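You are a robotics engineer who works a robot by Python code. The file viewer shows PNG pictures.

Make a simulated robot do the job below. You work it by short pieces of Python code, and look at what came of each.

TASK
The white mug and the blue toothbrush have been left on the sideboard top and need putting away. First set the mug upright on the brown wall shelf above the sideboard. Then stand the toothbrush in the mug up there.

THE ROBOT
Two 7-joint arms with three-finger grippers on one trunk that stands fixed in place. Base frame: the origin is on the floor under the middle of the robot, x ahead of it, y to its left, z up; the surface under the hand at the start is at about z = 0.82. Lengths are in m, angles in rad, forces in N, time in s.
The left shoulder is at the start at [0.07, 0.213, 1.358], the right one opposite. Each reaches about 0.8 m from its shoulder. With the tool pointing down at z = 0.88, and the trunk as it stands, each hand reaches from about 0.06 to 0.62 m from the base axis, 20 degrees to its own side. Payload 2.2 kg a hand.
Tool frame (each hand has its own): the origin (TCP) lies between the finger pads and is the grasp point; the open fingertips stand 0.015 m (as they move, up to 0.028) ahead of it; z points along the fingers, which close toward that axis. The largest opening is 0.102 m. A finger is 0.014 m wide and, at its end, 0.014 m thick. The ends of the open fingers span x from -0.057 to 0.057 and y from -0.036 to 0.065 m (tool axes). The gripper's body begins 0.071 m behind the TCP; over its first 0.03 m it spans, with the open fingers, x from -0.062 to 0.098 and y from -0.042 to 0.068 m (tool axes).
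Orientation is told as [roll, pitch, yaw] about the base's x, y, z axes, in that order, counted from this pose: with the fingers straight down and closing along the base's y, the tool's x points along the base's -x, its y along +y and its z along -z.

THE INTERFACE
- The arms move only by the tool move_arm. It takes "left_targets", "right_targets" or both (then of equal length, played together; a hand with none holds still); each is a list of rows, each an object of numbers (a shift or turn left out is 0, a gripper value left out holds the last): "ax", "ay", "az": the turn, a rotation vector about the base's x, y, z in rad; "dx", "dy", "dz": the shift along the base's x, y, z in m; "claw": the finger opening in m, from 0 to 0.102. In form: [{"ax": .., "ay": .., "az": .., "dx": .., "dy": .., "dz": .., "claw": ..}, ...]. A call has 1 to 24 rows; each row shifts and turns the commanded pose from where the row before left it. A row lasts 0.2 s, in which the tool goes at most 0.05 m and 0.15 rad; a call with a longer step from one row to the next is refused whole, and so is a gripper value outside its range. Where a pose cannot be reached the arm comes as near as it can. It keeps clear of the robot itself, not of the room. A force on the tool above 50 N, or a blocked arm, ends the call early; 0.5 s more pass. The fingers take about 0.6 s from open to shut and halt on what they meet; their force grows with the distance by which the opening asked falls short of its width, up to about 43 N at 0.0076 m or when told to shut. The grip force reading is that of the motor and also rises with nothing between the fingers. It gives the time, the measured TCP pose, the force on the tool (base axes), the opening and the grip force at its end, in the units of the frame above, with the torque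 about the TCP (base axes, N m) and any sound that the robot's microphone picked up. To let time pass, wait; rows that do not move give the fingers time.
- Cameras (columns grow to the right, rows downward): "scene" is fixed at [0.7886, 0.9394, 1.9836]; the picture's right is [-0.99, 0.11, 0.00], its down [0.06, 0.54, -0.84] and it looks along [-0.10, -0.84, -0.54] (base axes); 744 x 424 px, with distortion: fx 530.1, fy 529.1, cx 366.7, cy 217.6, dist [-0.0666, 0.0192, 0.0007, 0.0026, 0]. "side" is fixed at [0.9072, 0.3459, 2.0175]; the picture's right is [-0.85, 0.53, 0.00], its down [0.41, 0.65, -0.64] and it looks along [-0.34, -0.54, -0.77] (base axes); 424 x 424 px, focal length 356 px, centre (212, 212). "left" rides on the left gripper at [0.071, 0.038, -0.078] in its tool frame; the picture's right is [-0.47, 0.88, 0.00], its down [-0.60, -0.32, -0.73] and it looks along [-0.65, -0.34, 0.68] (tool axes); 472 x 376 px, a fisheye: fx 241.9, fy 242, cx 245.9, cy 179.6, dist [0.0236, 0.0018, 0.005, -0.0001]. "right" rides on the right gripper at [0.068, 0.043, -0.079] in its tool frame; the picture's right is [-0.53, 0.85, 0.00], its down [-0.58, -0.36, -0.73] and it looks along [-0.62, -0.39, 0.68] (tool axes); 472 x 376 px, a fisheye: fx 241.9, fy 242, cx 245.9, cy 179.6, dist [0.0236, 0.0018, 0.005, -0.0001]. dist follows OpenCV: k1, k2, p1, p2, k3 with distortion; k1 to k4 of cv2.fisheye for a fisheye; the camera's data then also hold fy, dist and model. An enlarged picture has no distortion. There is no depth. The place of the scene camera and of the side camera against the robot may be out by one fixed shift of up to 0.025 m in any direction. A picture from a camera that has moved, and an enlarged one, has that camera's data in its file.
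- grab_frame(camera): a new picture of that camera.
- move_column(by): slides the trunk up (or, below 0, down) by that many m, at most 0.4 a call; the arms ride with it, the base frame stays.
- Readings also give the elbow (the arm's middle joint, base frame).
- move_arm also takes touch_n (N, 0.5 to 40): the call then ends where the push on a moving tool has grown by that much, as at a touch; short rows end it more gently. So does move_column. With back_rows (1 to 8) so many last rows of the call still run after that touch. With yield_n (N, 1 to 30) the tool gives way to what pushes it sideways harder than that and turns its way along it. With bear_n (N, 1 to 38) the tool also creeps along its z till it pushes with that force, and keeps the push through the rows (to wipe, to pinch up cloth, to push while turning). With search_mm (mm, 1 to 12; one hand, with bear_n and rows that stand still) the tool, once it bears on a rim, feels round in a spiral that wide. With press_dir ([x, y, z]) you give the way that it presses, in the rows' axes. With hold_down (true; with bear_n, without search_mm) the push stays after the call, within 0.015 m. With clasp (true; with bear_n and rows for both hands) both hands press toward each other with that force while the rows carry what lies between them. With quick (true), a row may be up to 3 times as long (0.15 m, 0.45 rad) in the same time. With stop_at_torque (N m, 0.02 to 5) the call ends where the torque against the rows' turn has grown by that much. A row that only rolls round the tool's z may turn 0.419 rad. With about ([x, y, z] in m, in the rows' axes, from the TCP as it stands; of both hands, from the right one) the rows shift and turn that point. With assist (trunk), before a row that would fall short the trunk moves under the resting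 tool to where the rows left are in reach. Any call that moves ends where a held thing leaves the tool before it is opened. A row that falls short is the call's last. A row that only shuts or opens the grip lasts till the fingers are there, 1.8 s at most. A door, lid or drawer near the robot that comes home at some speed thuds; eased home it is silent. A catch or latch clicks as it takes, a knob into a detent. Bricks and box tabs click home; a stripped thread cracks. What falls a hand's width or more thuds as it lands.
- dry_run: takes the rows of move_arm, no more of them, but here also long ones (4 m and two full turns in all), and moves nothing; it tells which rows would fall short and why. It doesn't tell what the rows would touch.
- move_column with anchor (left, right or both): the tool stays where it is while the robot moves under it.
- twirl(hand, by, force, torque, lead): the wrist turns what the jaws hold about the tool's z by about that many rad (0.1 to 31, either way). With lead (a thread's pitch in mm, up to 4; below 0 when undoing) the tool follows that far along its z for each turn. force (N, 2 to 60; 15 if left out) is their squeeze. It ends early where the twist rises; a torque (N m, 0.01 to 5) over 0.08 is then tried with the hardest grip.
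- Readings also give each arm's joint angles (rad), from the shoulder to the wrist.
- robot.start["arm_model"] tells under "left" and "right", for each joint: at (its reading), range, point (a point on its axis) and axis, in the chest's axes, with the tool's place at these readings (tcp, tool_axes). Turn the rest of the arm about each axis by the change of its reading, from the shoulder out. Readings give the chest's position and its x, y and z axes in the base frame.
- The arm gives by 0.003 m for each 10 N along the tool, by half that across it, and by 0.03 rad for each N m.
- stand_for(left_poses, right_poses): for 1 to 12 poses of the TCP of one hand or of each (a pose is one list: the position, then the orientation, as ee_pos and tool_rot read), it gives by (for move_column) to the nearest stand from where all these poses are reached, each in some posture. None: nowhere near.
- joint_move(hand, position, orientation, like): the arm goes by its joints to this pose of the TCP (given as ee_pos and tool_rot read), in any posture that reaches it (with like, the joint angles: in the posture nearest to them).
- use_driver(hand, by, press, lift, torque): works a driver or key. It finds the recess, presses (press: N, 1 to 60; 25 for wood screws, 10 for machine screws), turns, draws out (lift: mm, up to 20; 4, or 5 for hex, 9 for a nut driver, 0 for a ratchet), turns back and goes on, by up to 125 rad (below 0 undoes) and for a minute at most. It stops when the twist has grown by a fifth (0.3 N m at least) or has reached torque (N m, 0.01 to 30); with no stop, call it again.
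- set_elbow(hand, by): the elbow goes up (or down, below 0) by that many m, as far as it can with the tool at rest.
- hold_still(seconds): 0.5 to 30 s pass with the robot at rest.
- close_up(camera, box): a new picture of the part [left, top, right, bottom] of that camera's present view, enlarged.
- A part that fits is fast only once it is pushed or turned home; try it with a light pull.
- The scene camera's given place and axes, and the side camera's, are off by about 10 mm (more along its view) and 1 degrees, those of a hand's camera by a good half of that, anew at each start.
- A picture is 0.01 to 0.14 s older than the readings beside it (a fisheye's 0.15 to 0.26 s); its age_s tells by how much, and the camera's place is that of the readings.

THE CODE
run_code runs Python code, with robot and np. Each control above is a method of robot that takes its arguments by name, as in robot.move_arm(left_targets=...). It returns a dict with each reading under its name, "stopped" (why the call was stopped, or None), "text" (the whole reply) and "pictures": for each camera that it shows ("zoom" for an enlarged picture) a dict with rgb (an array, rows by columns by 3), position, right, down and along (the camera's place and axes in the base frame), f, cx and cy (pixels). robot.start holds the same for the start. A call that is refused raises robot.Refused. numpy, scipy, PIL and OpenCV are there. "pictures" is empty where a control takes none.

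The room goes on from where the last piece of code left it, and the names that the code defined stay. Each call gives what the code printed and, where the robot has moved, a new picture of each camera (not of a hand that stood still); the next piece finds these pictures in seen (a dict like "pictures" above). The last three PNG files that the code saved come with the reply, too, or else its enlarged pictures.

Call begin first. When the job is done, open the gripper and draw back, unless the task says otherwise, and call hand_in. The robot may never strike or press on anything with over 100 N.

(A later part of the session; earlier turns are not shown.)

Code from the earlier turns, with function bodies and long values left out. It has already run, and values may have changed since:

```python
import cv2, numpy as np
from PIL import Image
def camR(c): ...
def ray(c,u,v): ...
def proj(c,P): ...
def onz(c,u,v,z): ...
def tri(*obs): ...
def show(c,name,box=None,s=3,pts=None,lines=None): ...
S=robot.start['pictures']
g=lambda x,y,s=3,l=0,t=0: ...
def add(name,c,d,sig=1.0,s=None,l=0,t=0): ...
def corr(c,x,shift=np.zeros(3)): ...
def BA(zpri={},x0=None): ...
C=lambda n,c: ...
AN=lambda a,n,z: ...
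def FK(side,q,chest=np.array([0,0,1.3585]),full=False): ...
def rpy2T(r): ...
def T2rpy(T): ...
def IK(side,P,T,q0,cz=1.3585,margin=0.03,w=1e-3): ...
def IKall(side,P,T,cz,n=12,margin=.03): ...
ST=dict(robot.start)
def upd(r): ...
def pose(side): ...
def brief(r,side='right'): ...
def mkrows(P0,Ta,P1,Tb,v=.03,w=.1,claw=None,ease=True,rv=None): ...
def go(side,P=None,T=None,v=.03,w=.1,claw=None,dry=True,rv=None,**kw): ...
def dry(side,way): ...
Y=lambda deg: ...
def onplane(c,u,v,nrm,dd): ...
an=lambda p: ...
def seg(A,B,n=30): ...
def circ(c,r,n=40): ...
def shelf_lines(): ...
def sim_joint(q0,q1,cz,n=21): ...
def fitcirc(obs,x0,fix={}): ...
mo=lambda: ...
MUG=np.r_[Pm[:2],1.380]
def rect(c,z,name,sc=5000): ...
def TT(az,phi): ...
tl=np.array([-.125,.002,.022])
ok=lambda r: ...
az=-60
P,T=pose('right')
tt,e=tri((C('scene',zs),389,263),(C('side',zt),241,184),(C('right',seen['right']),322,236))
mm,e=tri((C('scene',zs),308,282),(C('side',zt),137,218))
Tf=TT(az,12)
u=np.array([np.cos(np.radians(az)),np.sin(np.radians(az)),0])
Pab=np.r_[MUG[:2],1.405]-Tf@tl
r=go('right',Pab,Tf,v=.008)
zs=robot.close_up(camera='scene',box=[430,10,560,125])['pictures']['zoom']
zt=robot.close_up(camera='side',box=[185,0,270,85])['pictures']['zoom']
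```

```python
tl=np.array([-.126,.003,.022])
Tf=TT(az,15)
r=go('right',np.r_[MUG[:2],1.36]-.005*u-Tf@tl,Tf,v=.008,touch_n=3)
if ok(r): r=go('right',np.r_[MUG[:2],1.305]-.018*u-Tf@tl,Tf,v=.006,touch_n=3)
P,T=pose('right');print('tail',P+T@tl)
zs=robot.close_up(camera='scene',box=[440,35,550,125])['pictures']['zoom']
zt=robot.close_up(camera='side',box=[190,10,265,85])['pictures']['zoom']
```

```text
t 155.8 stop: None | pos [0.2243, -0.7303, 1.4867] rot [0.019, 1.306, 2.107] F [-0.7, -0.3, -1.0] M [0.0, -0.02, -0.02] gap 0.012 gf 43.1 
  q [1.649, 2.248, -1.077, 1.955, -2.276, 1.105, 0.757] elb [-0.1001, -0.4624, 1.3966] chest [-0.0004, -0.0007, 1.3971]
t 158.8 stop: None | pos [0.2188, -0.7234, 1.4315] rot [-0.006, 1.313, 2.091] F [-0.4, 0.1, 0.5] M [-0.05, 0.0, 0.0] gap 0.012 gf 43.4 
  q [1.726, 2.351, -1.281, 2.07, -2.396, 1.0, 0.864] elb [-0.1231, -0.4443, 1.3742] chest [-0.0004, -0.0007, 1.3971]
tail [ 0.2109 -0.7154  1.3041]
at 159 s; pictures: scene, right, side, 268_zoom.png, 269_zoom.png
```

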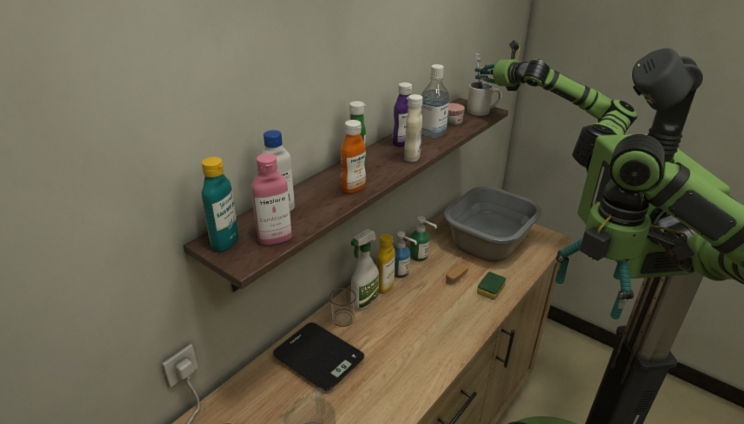

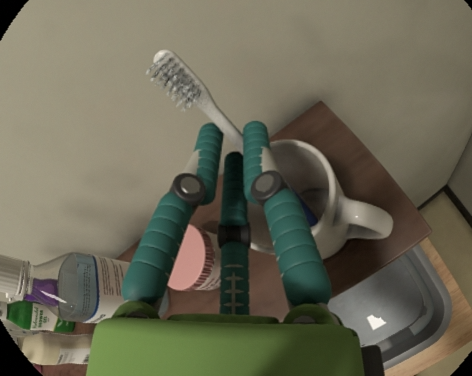

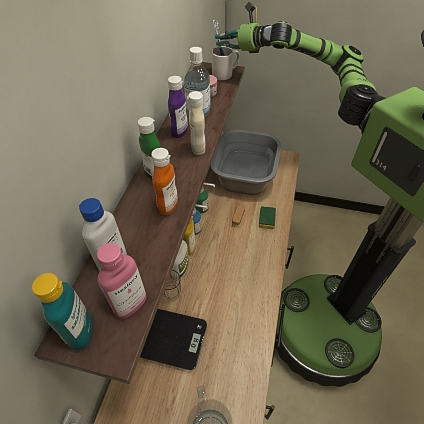

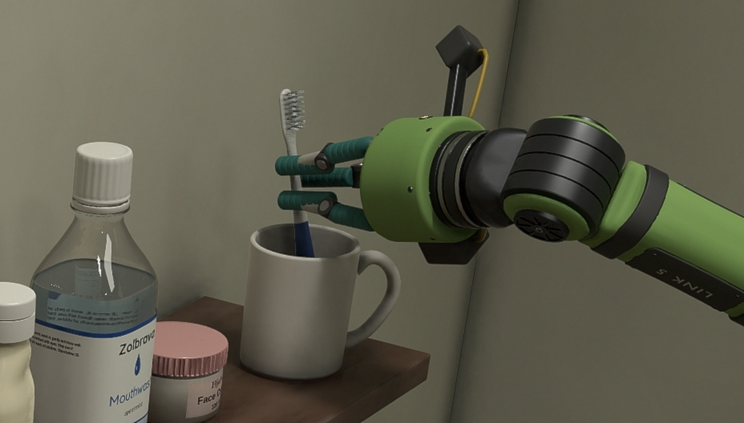

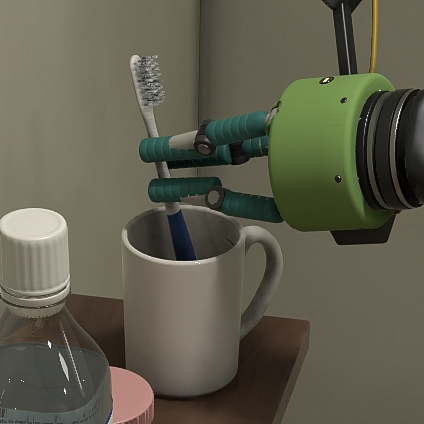

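```python
r=upd(robot.move_arm(right_targets=[dict(dz=-.001)]*19,touch_n=2));brief(r)
r=upd(robot.hold_still(seconds=.8));print(r['right_ee_pos'],r['right_mean force'],r['right_torque'])
P,T=pose('right');print('tail',P+T@tl)
zs=robot.close_up(camera='scene',box=[440,35,550,125])['pictures']['zoom']
zt=robot.close_up(camera='side',box=[190,10,265,85])['pictures']['zoom']
```

```text
t 161.5 stop: stopped in row 11 (right hand): the force on the tool changed by as much as was asked; the commanded pose now lies on the row's line, as far along as the tool got | pos [0.2191, -0.723, 1.4239] rot [-0.003, 1.312, 2.092] F [0.6, -0.8, 1.1] M [-0.02, -0.03, -0.02] gap 0.012 gf 42.7 
  q [1.735, 2.361, -1.311, 2.079, -2.417, 0.986, 0.876] elb [-0.1213, -0.443, 1.3729] chest [-0.0003, -0.0007, 1.3971]
[0.219, -0.7229, 1.4239] [-0.07, -0.13, 0.4] [-0.02, 0.06, -0.01]
tail [ 0.211  -0.7148  1.2965]
at 162 s; pictures: scene, right, side, 273_zoom.png, 274_zoom.png
```

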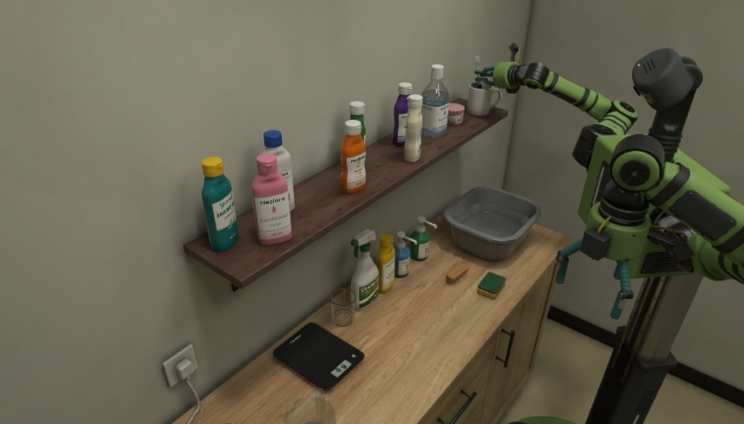

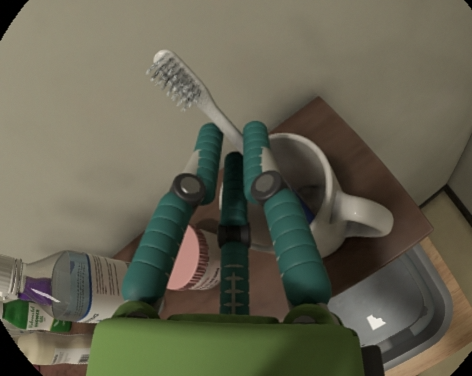

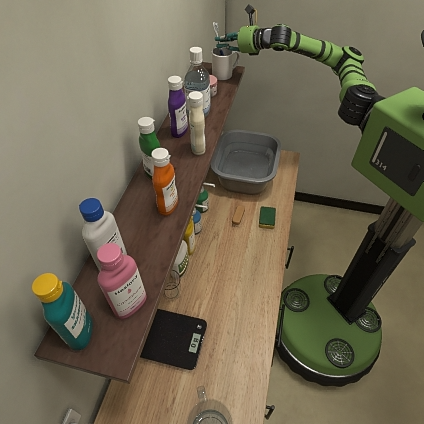

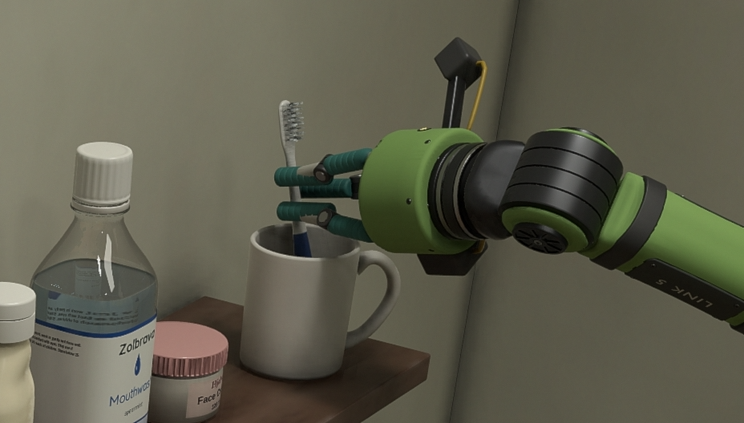

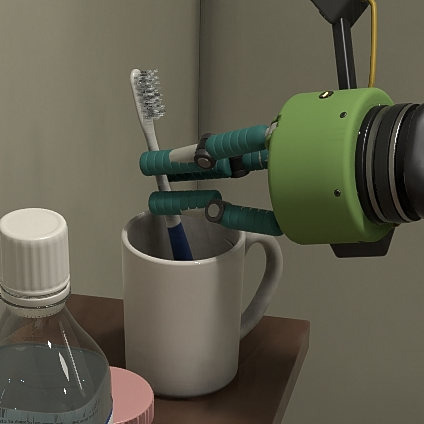

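```python
P,T=pose('right');tail=P+T@tl
Tf=TT(az,23)
r=go('right',tail+[0,0,.001]-.002*u-Tf@tl,Tf,v=.003,w=.02,touch_n=2.5)
r=upd(robot.hold_still(seconds=.8));print(r['right_ee_pos'],r['right_mean force'],r['right_torque'])
P,T=pose('right');print('tail',P+T@tl)
zs=robot.close_up(camera='scene',box=[440,35,550,125])['pictures']['zoom']
zt=robot.close_up(camera='side',box=[190,10,265,85])['pictures']['zoom']
```

```text
t 164.7 stop: None | pos [0.227, -0.7371, 1.4213] rot [0.006, 1.175, 2.1] F [0.7, -0.2, 1.1] M [0.01, 0.01, 0.02] gap 0.012 gf 43.1 
  q [1.644, 2.276, -1.215, 1.95, -2.241, 1.07, 0.78] elb [-0.1055, -0.4625, 1.3939] chest [-0.0003, -0.0007, 1.3971]
[0.227, -0.7372, 1.4214] [-0.18, -0.27, -0.32] [-0.03, -0.04, 0.04]
tail [ 0.21   -0.7144  1.2967]
at 166 s; pictures: scene, right, side, 279_zoom.png, 280_zoom.png
```

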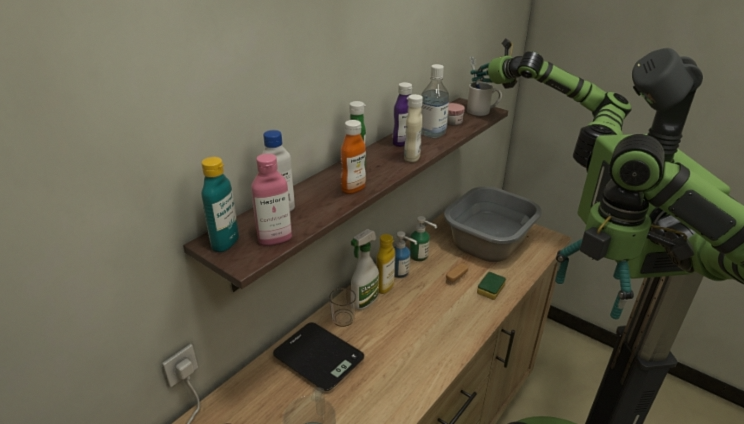

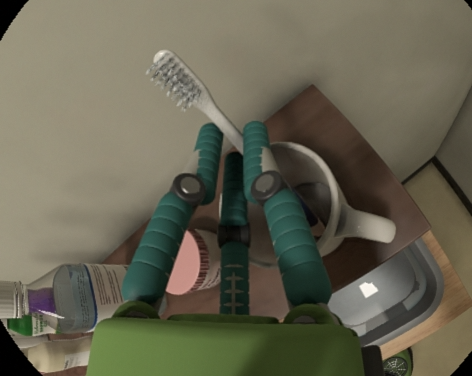

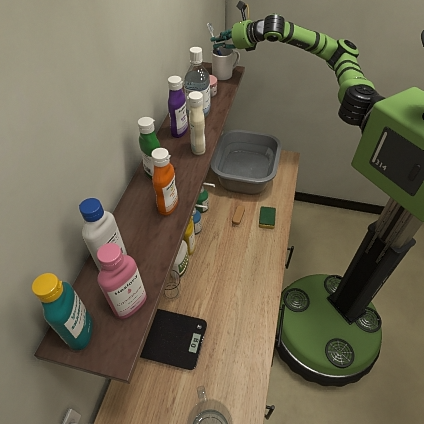

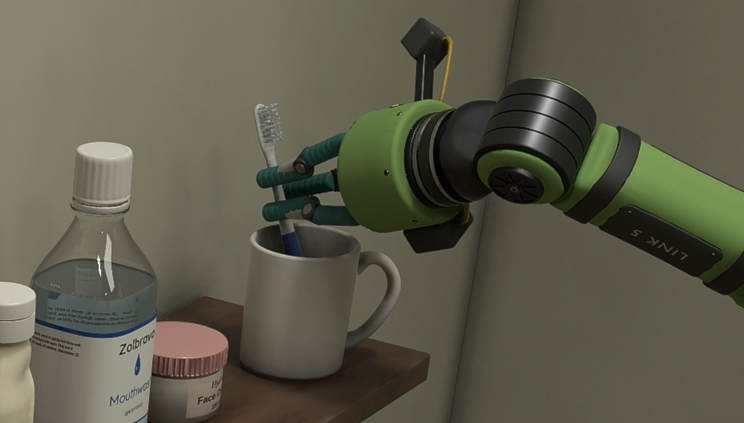

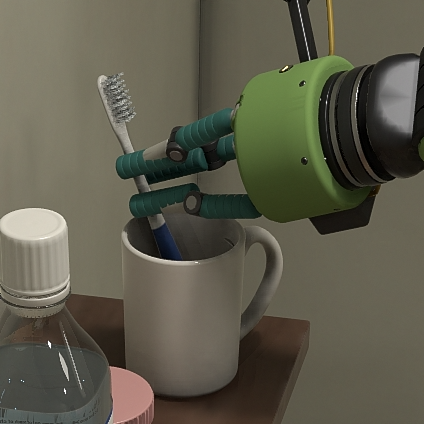

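```python
r=upd(robot.move_arm(right_targets=[dict(claw=c) for c in(.011,.015,.019,.024,.024,.024)]));brief(r)
r=upd(robot.hold_still(seconds=1));print(r['right_ee_pos'],r['right_mean force'],r['right_torque'])
zs=robot.close_up(camera='scene',box=[440,35,550,125])['pictures']['zoom']
zt=robot.close_up(camera='side',box=[190,10,265,85])['pictures']['zoom']
```

```text
t 167.3 stop: None | pos [0.2268, -0.7372, 1.4216] rot [-0.005, 1.167, 2.092] F [0.9, 0.4, 0.4] M [-0.02, -0.02, 0.01] gap 0.0219 gf 0.3 
  q [1.641, 2.274, -1.211, 1.944, -2.232, 1.073, 0.778] elb [-0.105, -0.4615, 1.3952] chest [-0.0004, -0.0007, 1.3971]
[0.2267, -0.7373, 1.4216] [-0.02, -0.2, 0.13] [-0.02, 0.01, -0.01]
at 168 s; pictures: scene, right, side, 284_zoom.png, 285_zoom.png
```

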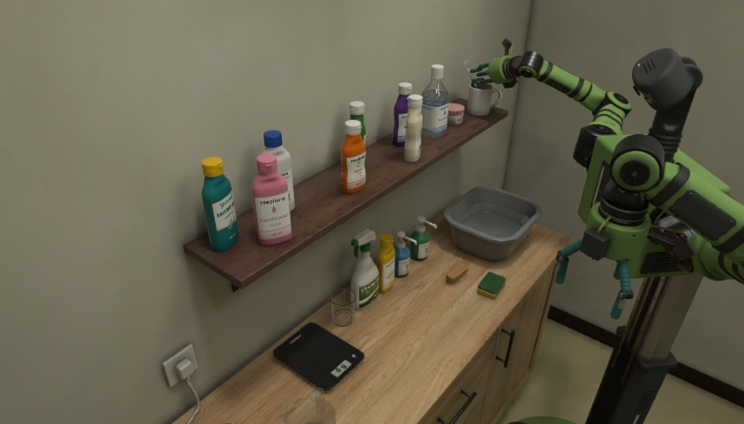

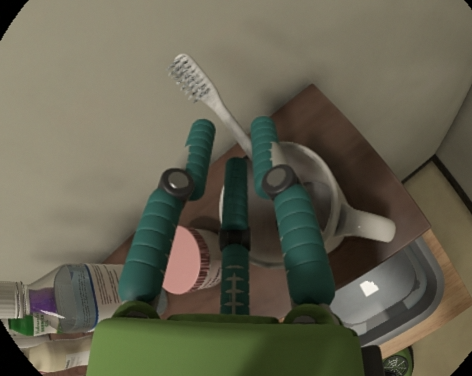

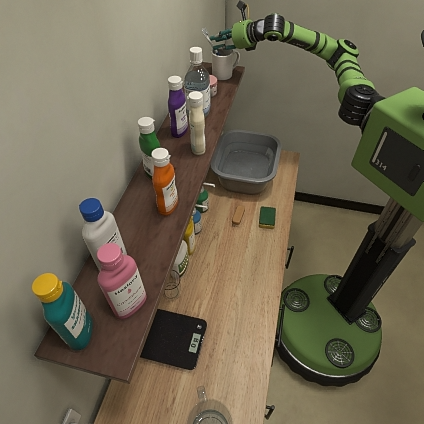

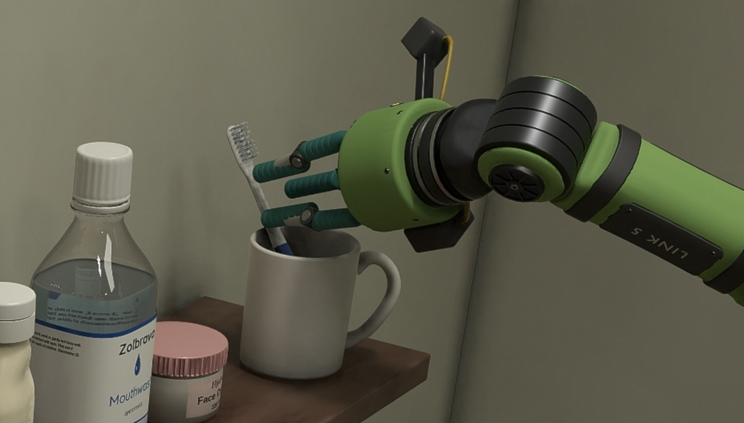

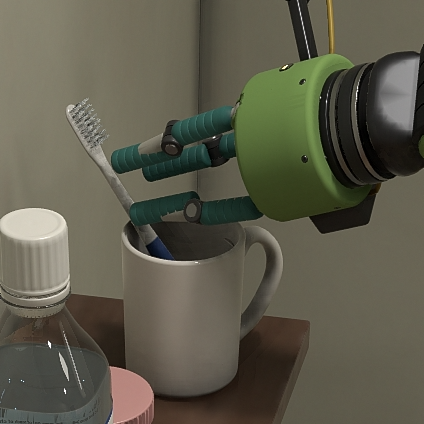

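```python
P,T=pose('right')
r=go('right',P-.04*T[:,2]+[0,0,.004],T,v=.006,touch_n=3)
if ok(r): r=go('right',P-.10*T[:,2]+[0,0,.02],TT(az,35),v=.012,w=.05)
if ok(r): r=go('right',AN(-.35,.49,1.47),TT(az,65),v=.015,w=.07)
if ok(r):
    r=upd(robot.move_arm(right_targets=[dict(claw=.1)]*2));brief(r)
r=upd(robot.hold_still(seconds=4))
zs=robot.close_up(camera='scene',box=[430,40,540,130])['pictures']['zoom']
zt=robot.close_up(camera='side',box=[185,15,260,95])['pictures']['zoom']
Image.fromarray(zs['rgb']).save('a.png');Image.fromarray(zt['rgb']).save('b.png')
a=robot.grab_frame(camera='scene')['pictures']['scene']['rgb'];b=S['scene']['rgb']
Image.fromarray(np.vstack([b,a,np.clip(np.abs(a.astype(int)-b)*3,0,255).astype(np.uint8)])).save('c.png')
```

```text
t 170.7 stop: None | pos [0.2092, -0.7045, 1.4411] rot [-0.003, 1.166, 2.094] F [0.1, 0.0, 0.0] M [-0.01, 0.02, -0.01] gap 0.0219 gf 0.0 
  q [1.634, 2.342, -1.119, 2.061, -2.169, 1.157, 0.784] elb [-0.1185, -0.4455, 1.395] chest [-0.0004, -0.0006, 1.3971]
t 172.7 stop: None | pos [0.1794, -0.6573, 1.482] rot [0.01, 0.963, 2.104] F [0.1, 0.1, -0.6] M [0.02, 0.05, 0.0] gap 0.0219 gf 0.0 
  q [1.478, 2.325, -0.764, 2.007, -1.841, 1.489, 0.688] elb [-0.1201, -0.4476, 1.4327] chest [-0.0011, 0.0006, 1.3938]
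t 175.3 stop: None | pos [0.1003, -0.5945, 1.4691] rot [0.0, 0.436, 2.089] F [-0.2, 0.0, 0.4] M [-0.01, -0.02, 0.01] gap 0.0219 gf 0.1 
  q [1.319, 2.4, -0.583, 1.81, -1.403, 1.934, 0.576] elb [-0.1283, -0.4298, 1.4681] chest [-0.0002, -0.001, 1.3946]
t 176.2 stop: None | pos [0.1, -0.5945, 1.4693] rot [0.0, 0.436, 2.089] F [-0.5, 0.2, -0.9] M [-0.02, 0.0, 0.03] gap 0.0979 gf 0.2 
  q [1.319, 2.4, -0.583, 1.808, -1.403, 1.934, 0.576] elb [-0.1283, -0.4298, 1.4681] chest [-0.0003, -0.001, 1.3946]
at 180 s; pictures: scene, right, side, a.png, b.png, c.png
```

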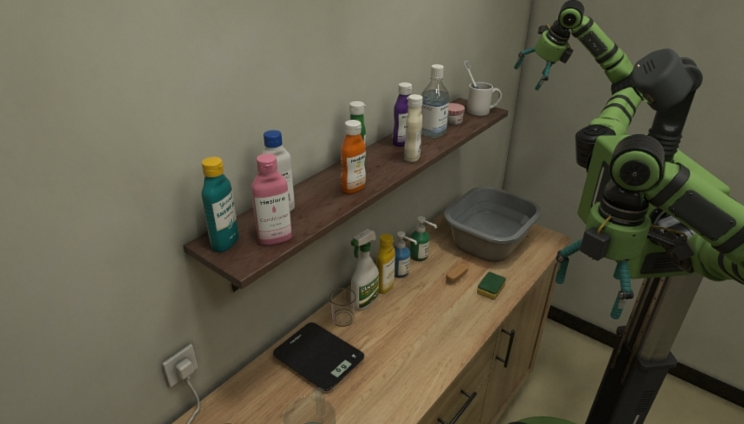

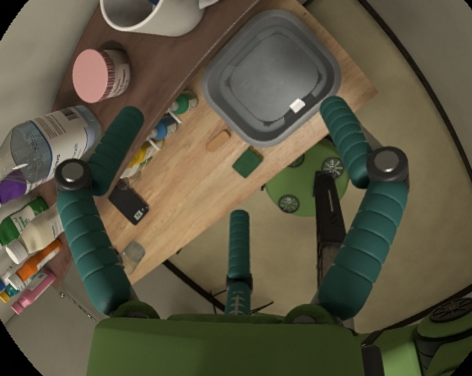

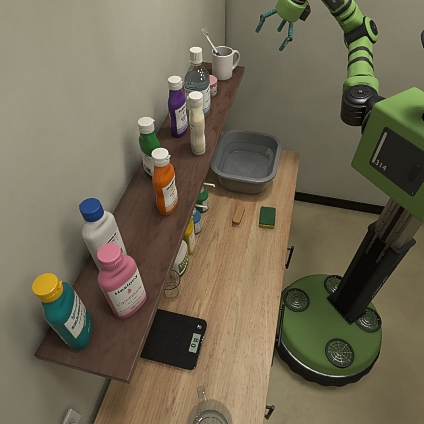

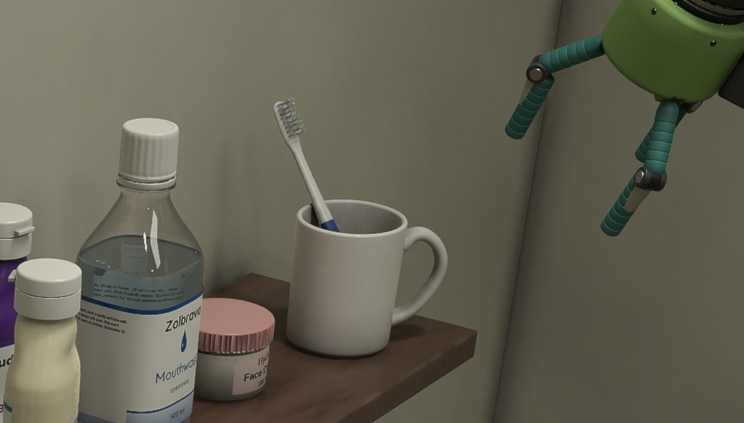

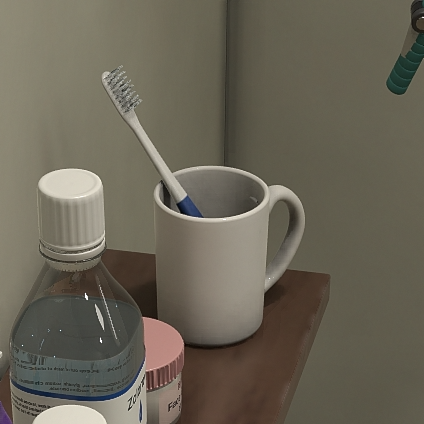

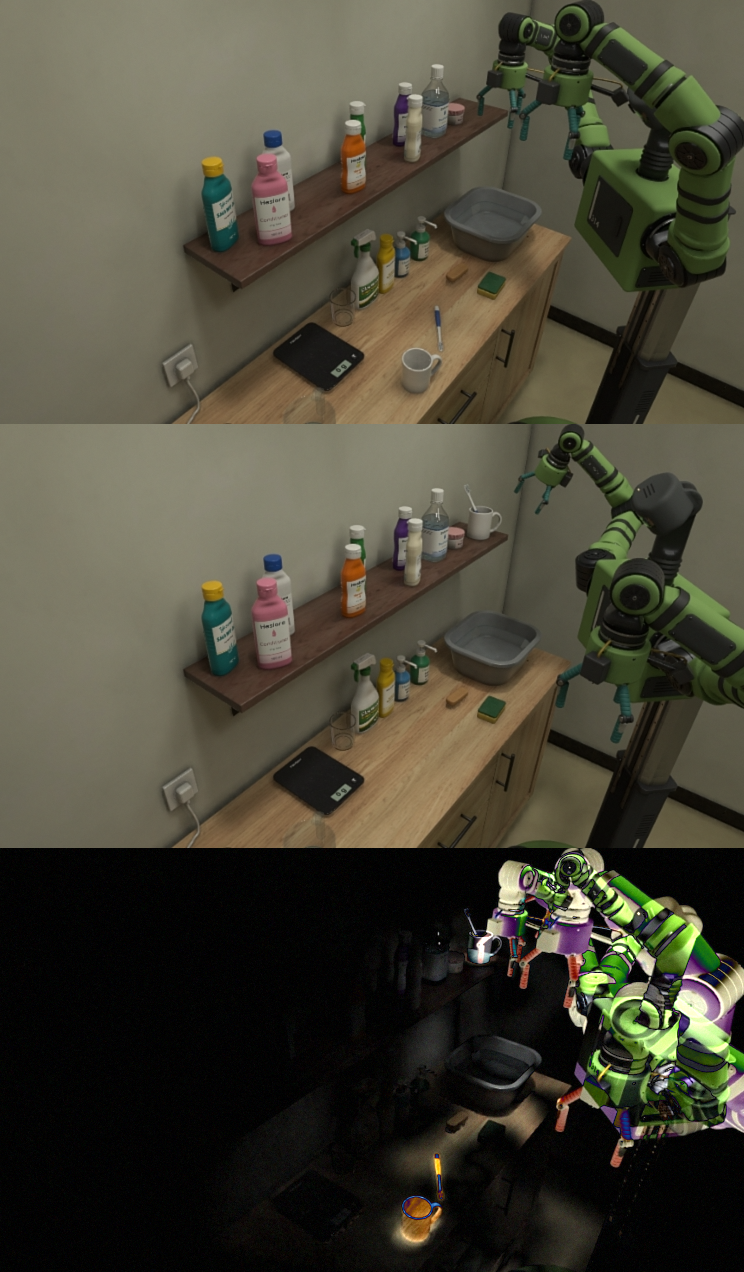

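```python
r=go('right',AN(-.35,.43,1.42),TT(az,80),v=.015,w=.07)
r=upd(robot.hold_still(seconds=10));brief(r)
zt2=robot.close_up(camera='side',box=[185,15,260,95])['pictures']['zoom']
Image.fromarray(np.hstack([zt['rgb'],zt2['rgb']])).save('a.png')
print('head tip',an(tri((C('scene',zs),279,102),(C('side',zt),106,72))[0]),'rim centre',an(tri((C('scene',zs),352,218),(C('side',zt),211,194))[0]))
```

```text
t 182.3 stop: None | pos [0.0574, -0.5513, 1.4189] rot [-0.001, 0.177, 2.095] F [-0.2, -0.3, 0.5] M [0.0, 0.03, 0.0] gap 0.0979 gf 0.0 
  q [1.382, 2.522, -0.745, 1.897, -1.243, 2.023, 0.567] elb [-0.1577, -0.4056, 1.4632] chest [-0.0008, 0.0012, 1.3992]
t 192.3 stop: None | pos [0.0572, -0.5513, 1.4191] rot [-0.001, 0.177, 2.095] F [-0.4, -0.8, 0.0] M [0.0, 0.01, 0.01] gap 0.0979 gf 0.0 
  q [1.381, 2.522, -0.745, 1.895, -1.243, 2.023, 0.567] elb [-0.1577, -0.4056, 1.4632] chest [-0.0009, 0.0014, 1.3992]
head tip [-0.3758  0.7454  1.4463] rim centre [-0.362   0.6689  1.3788]
at 192 s; pictures: scene, right, side, a.png
```

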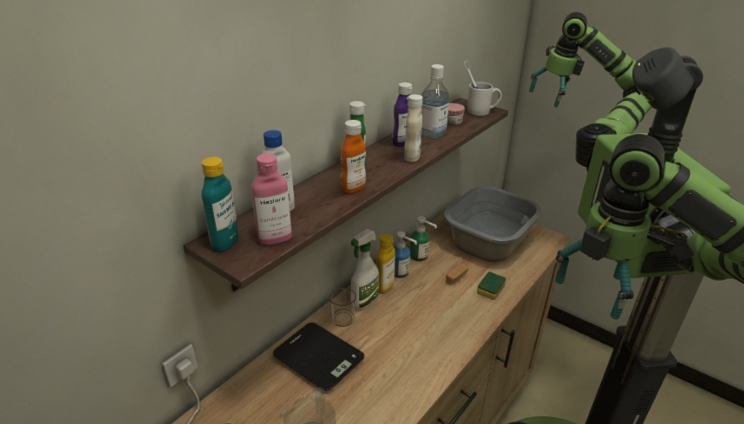

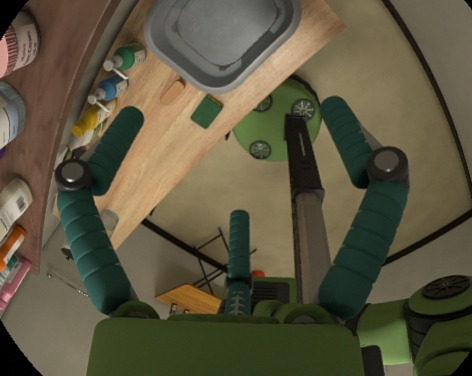

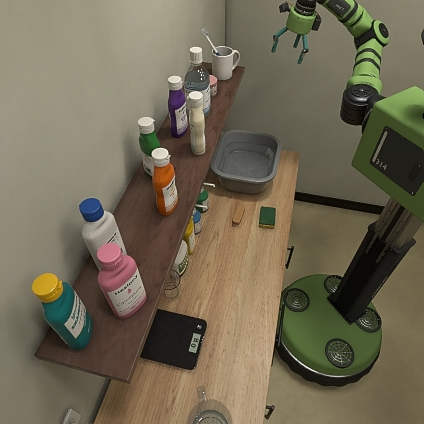

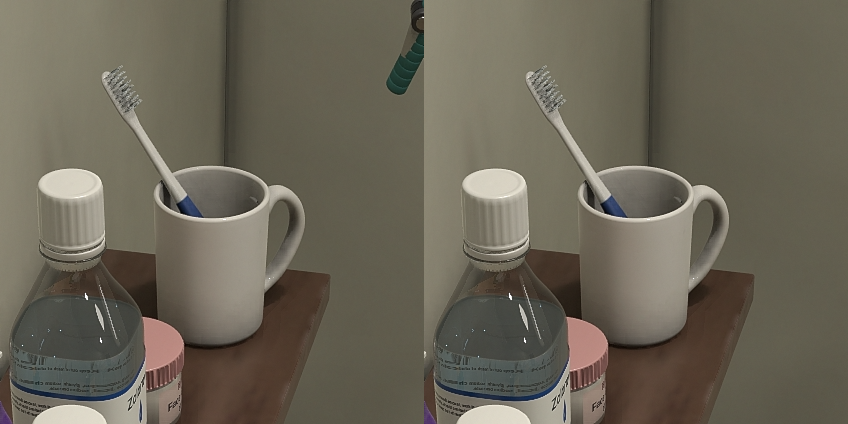

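Request:
hand_in()

```text
Handed in.
```

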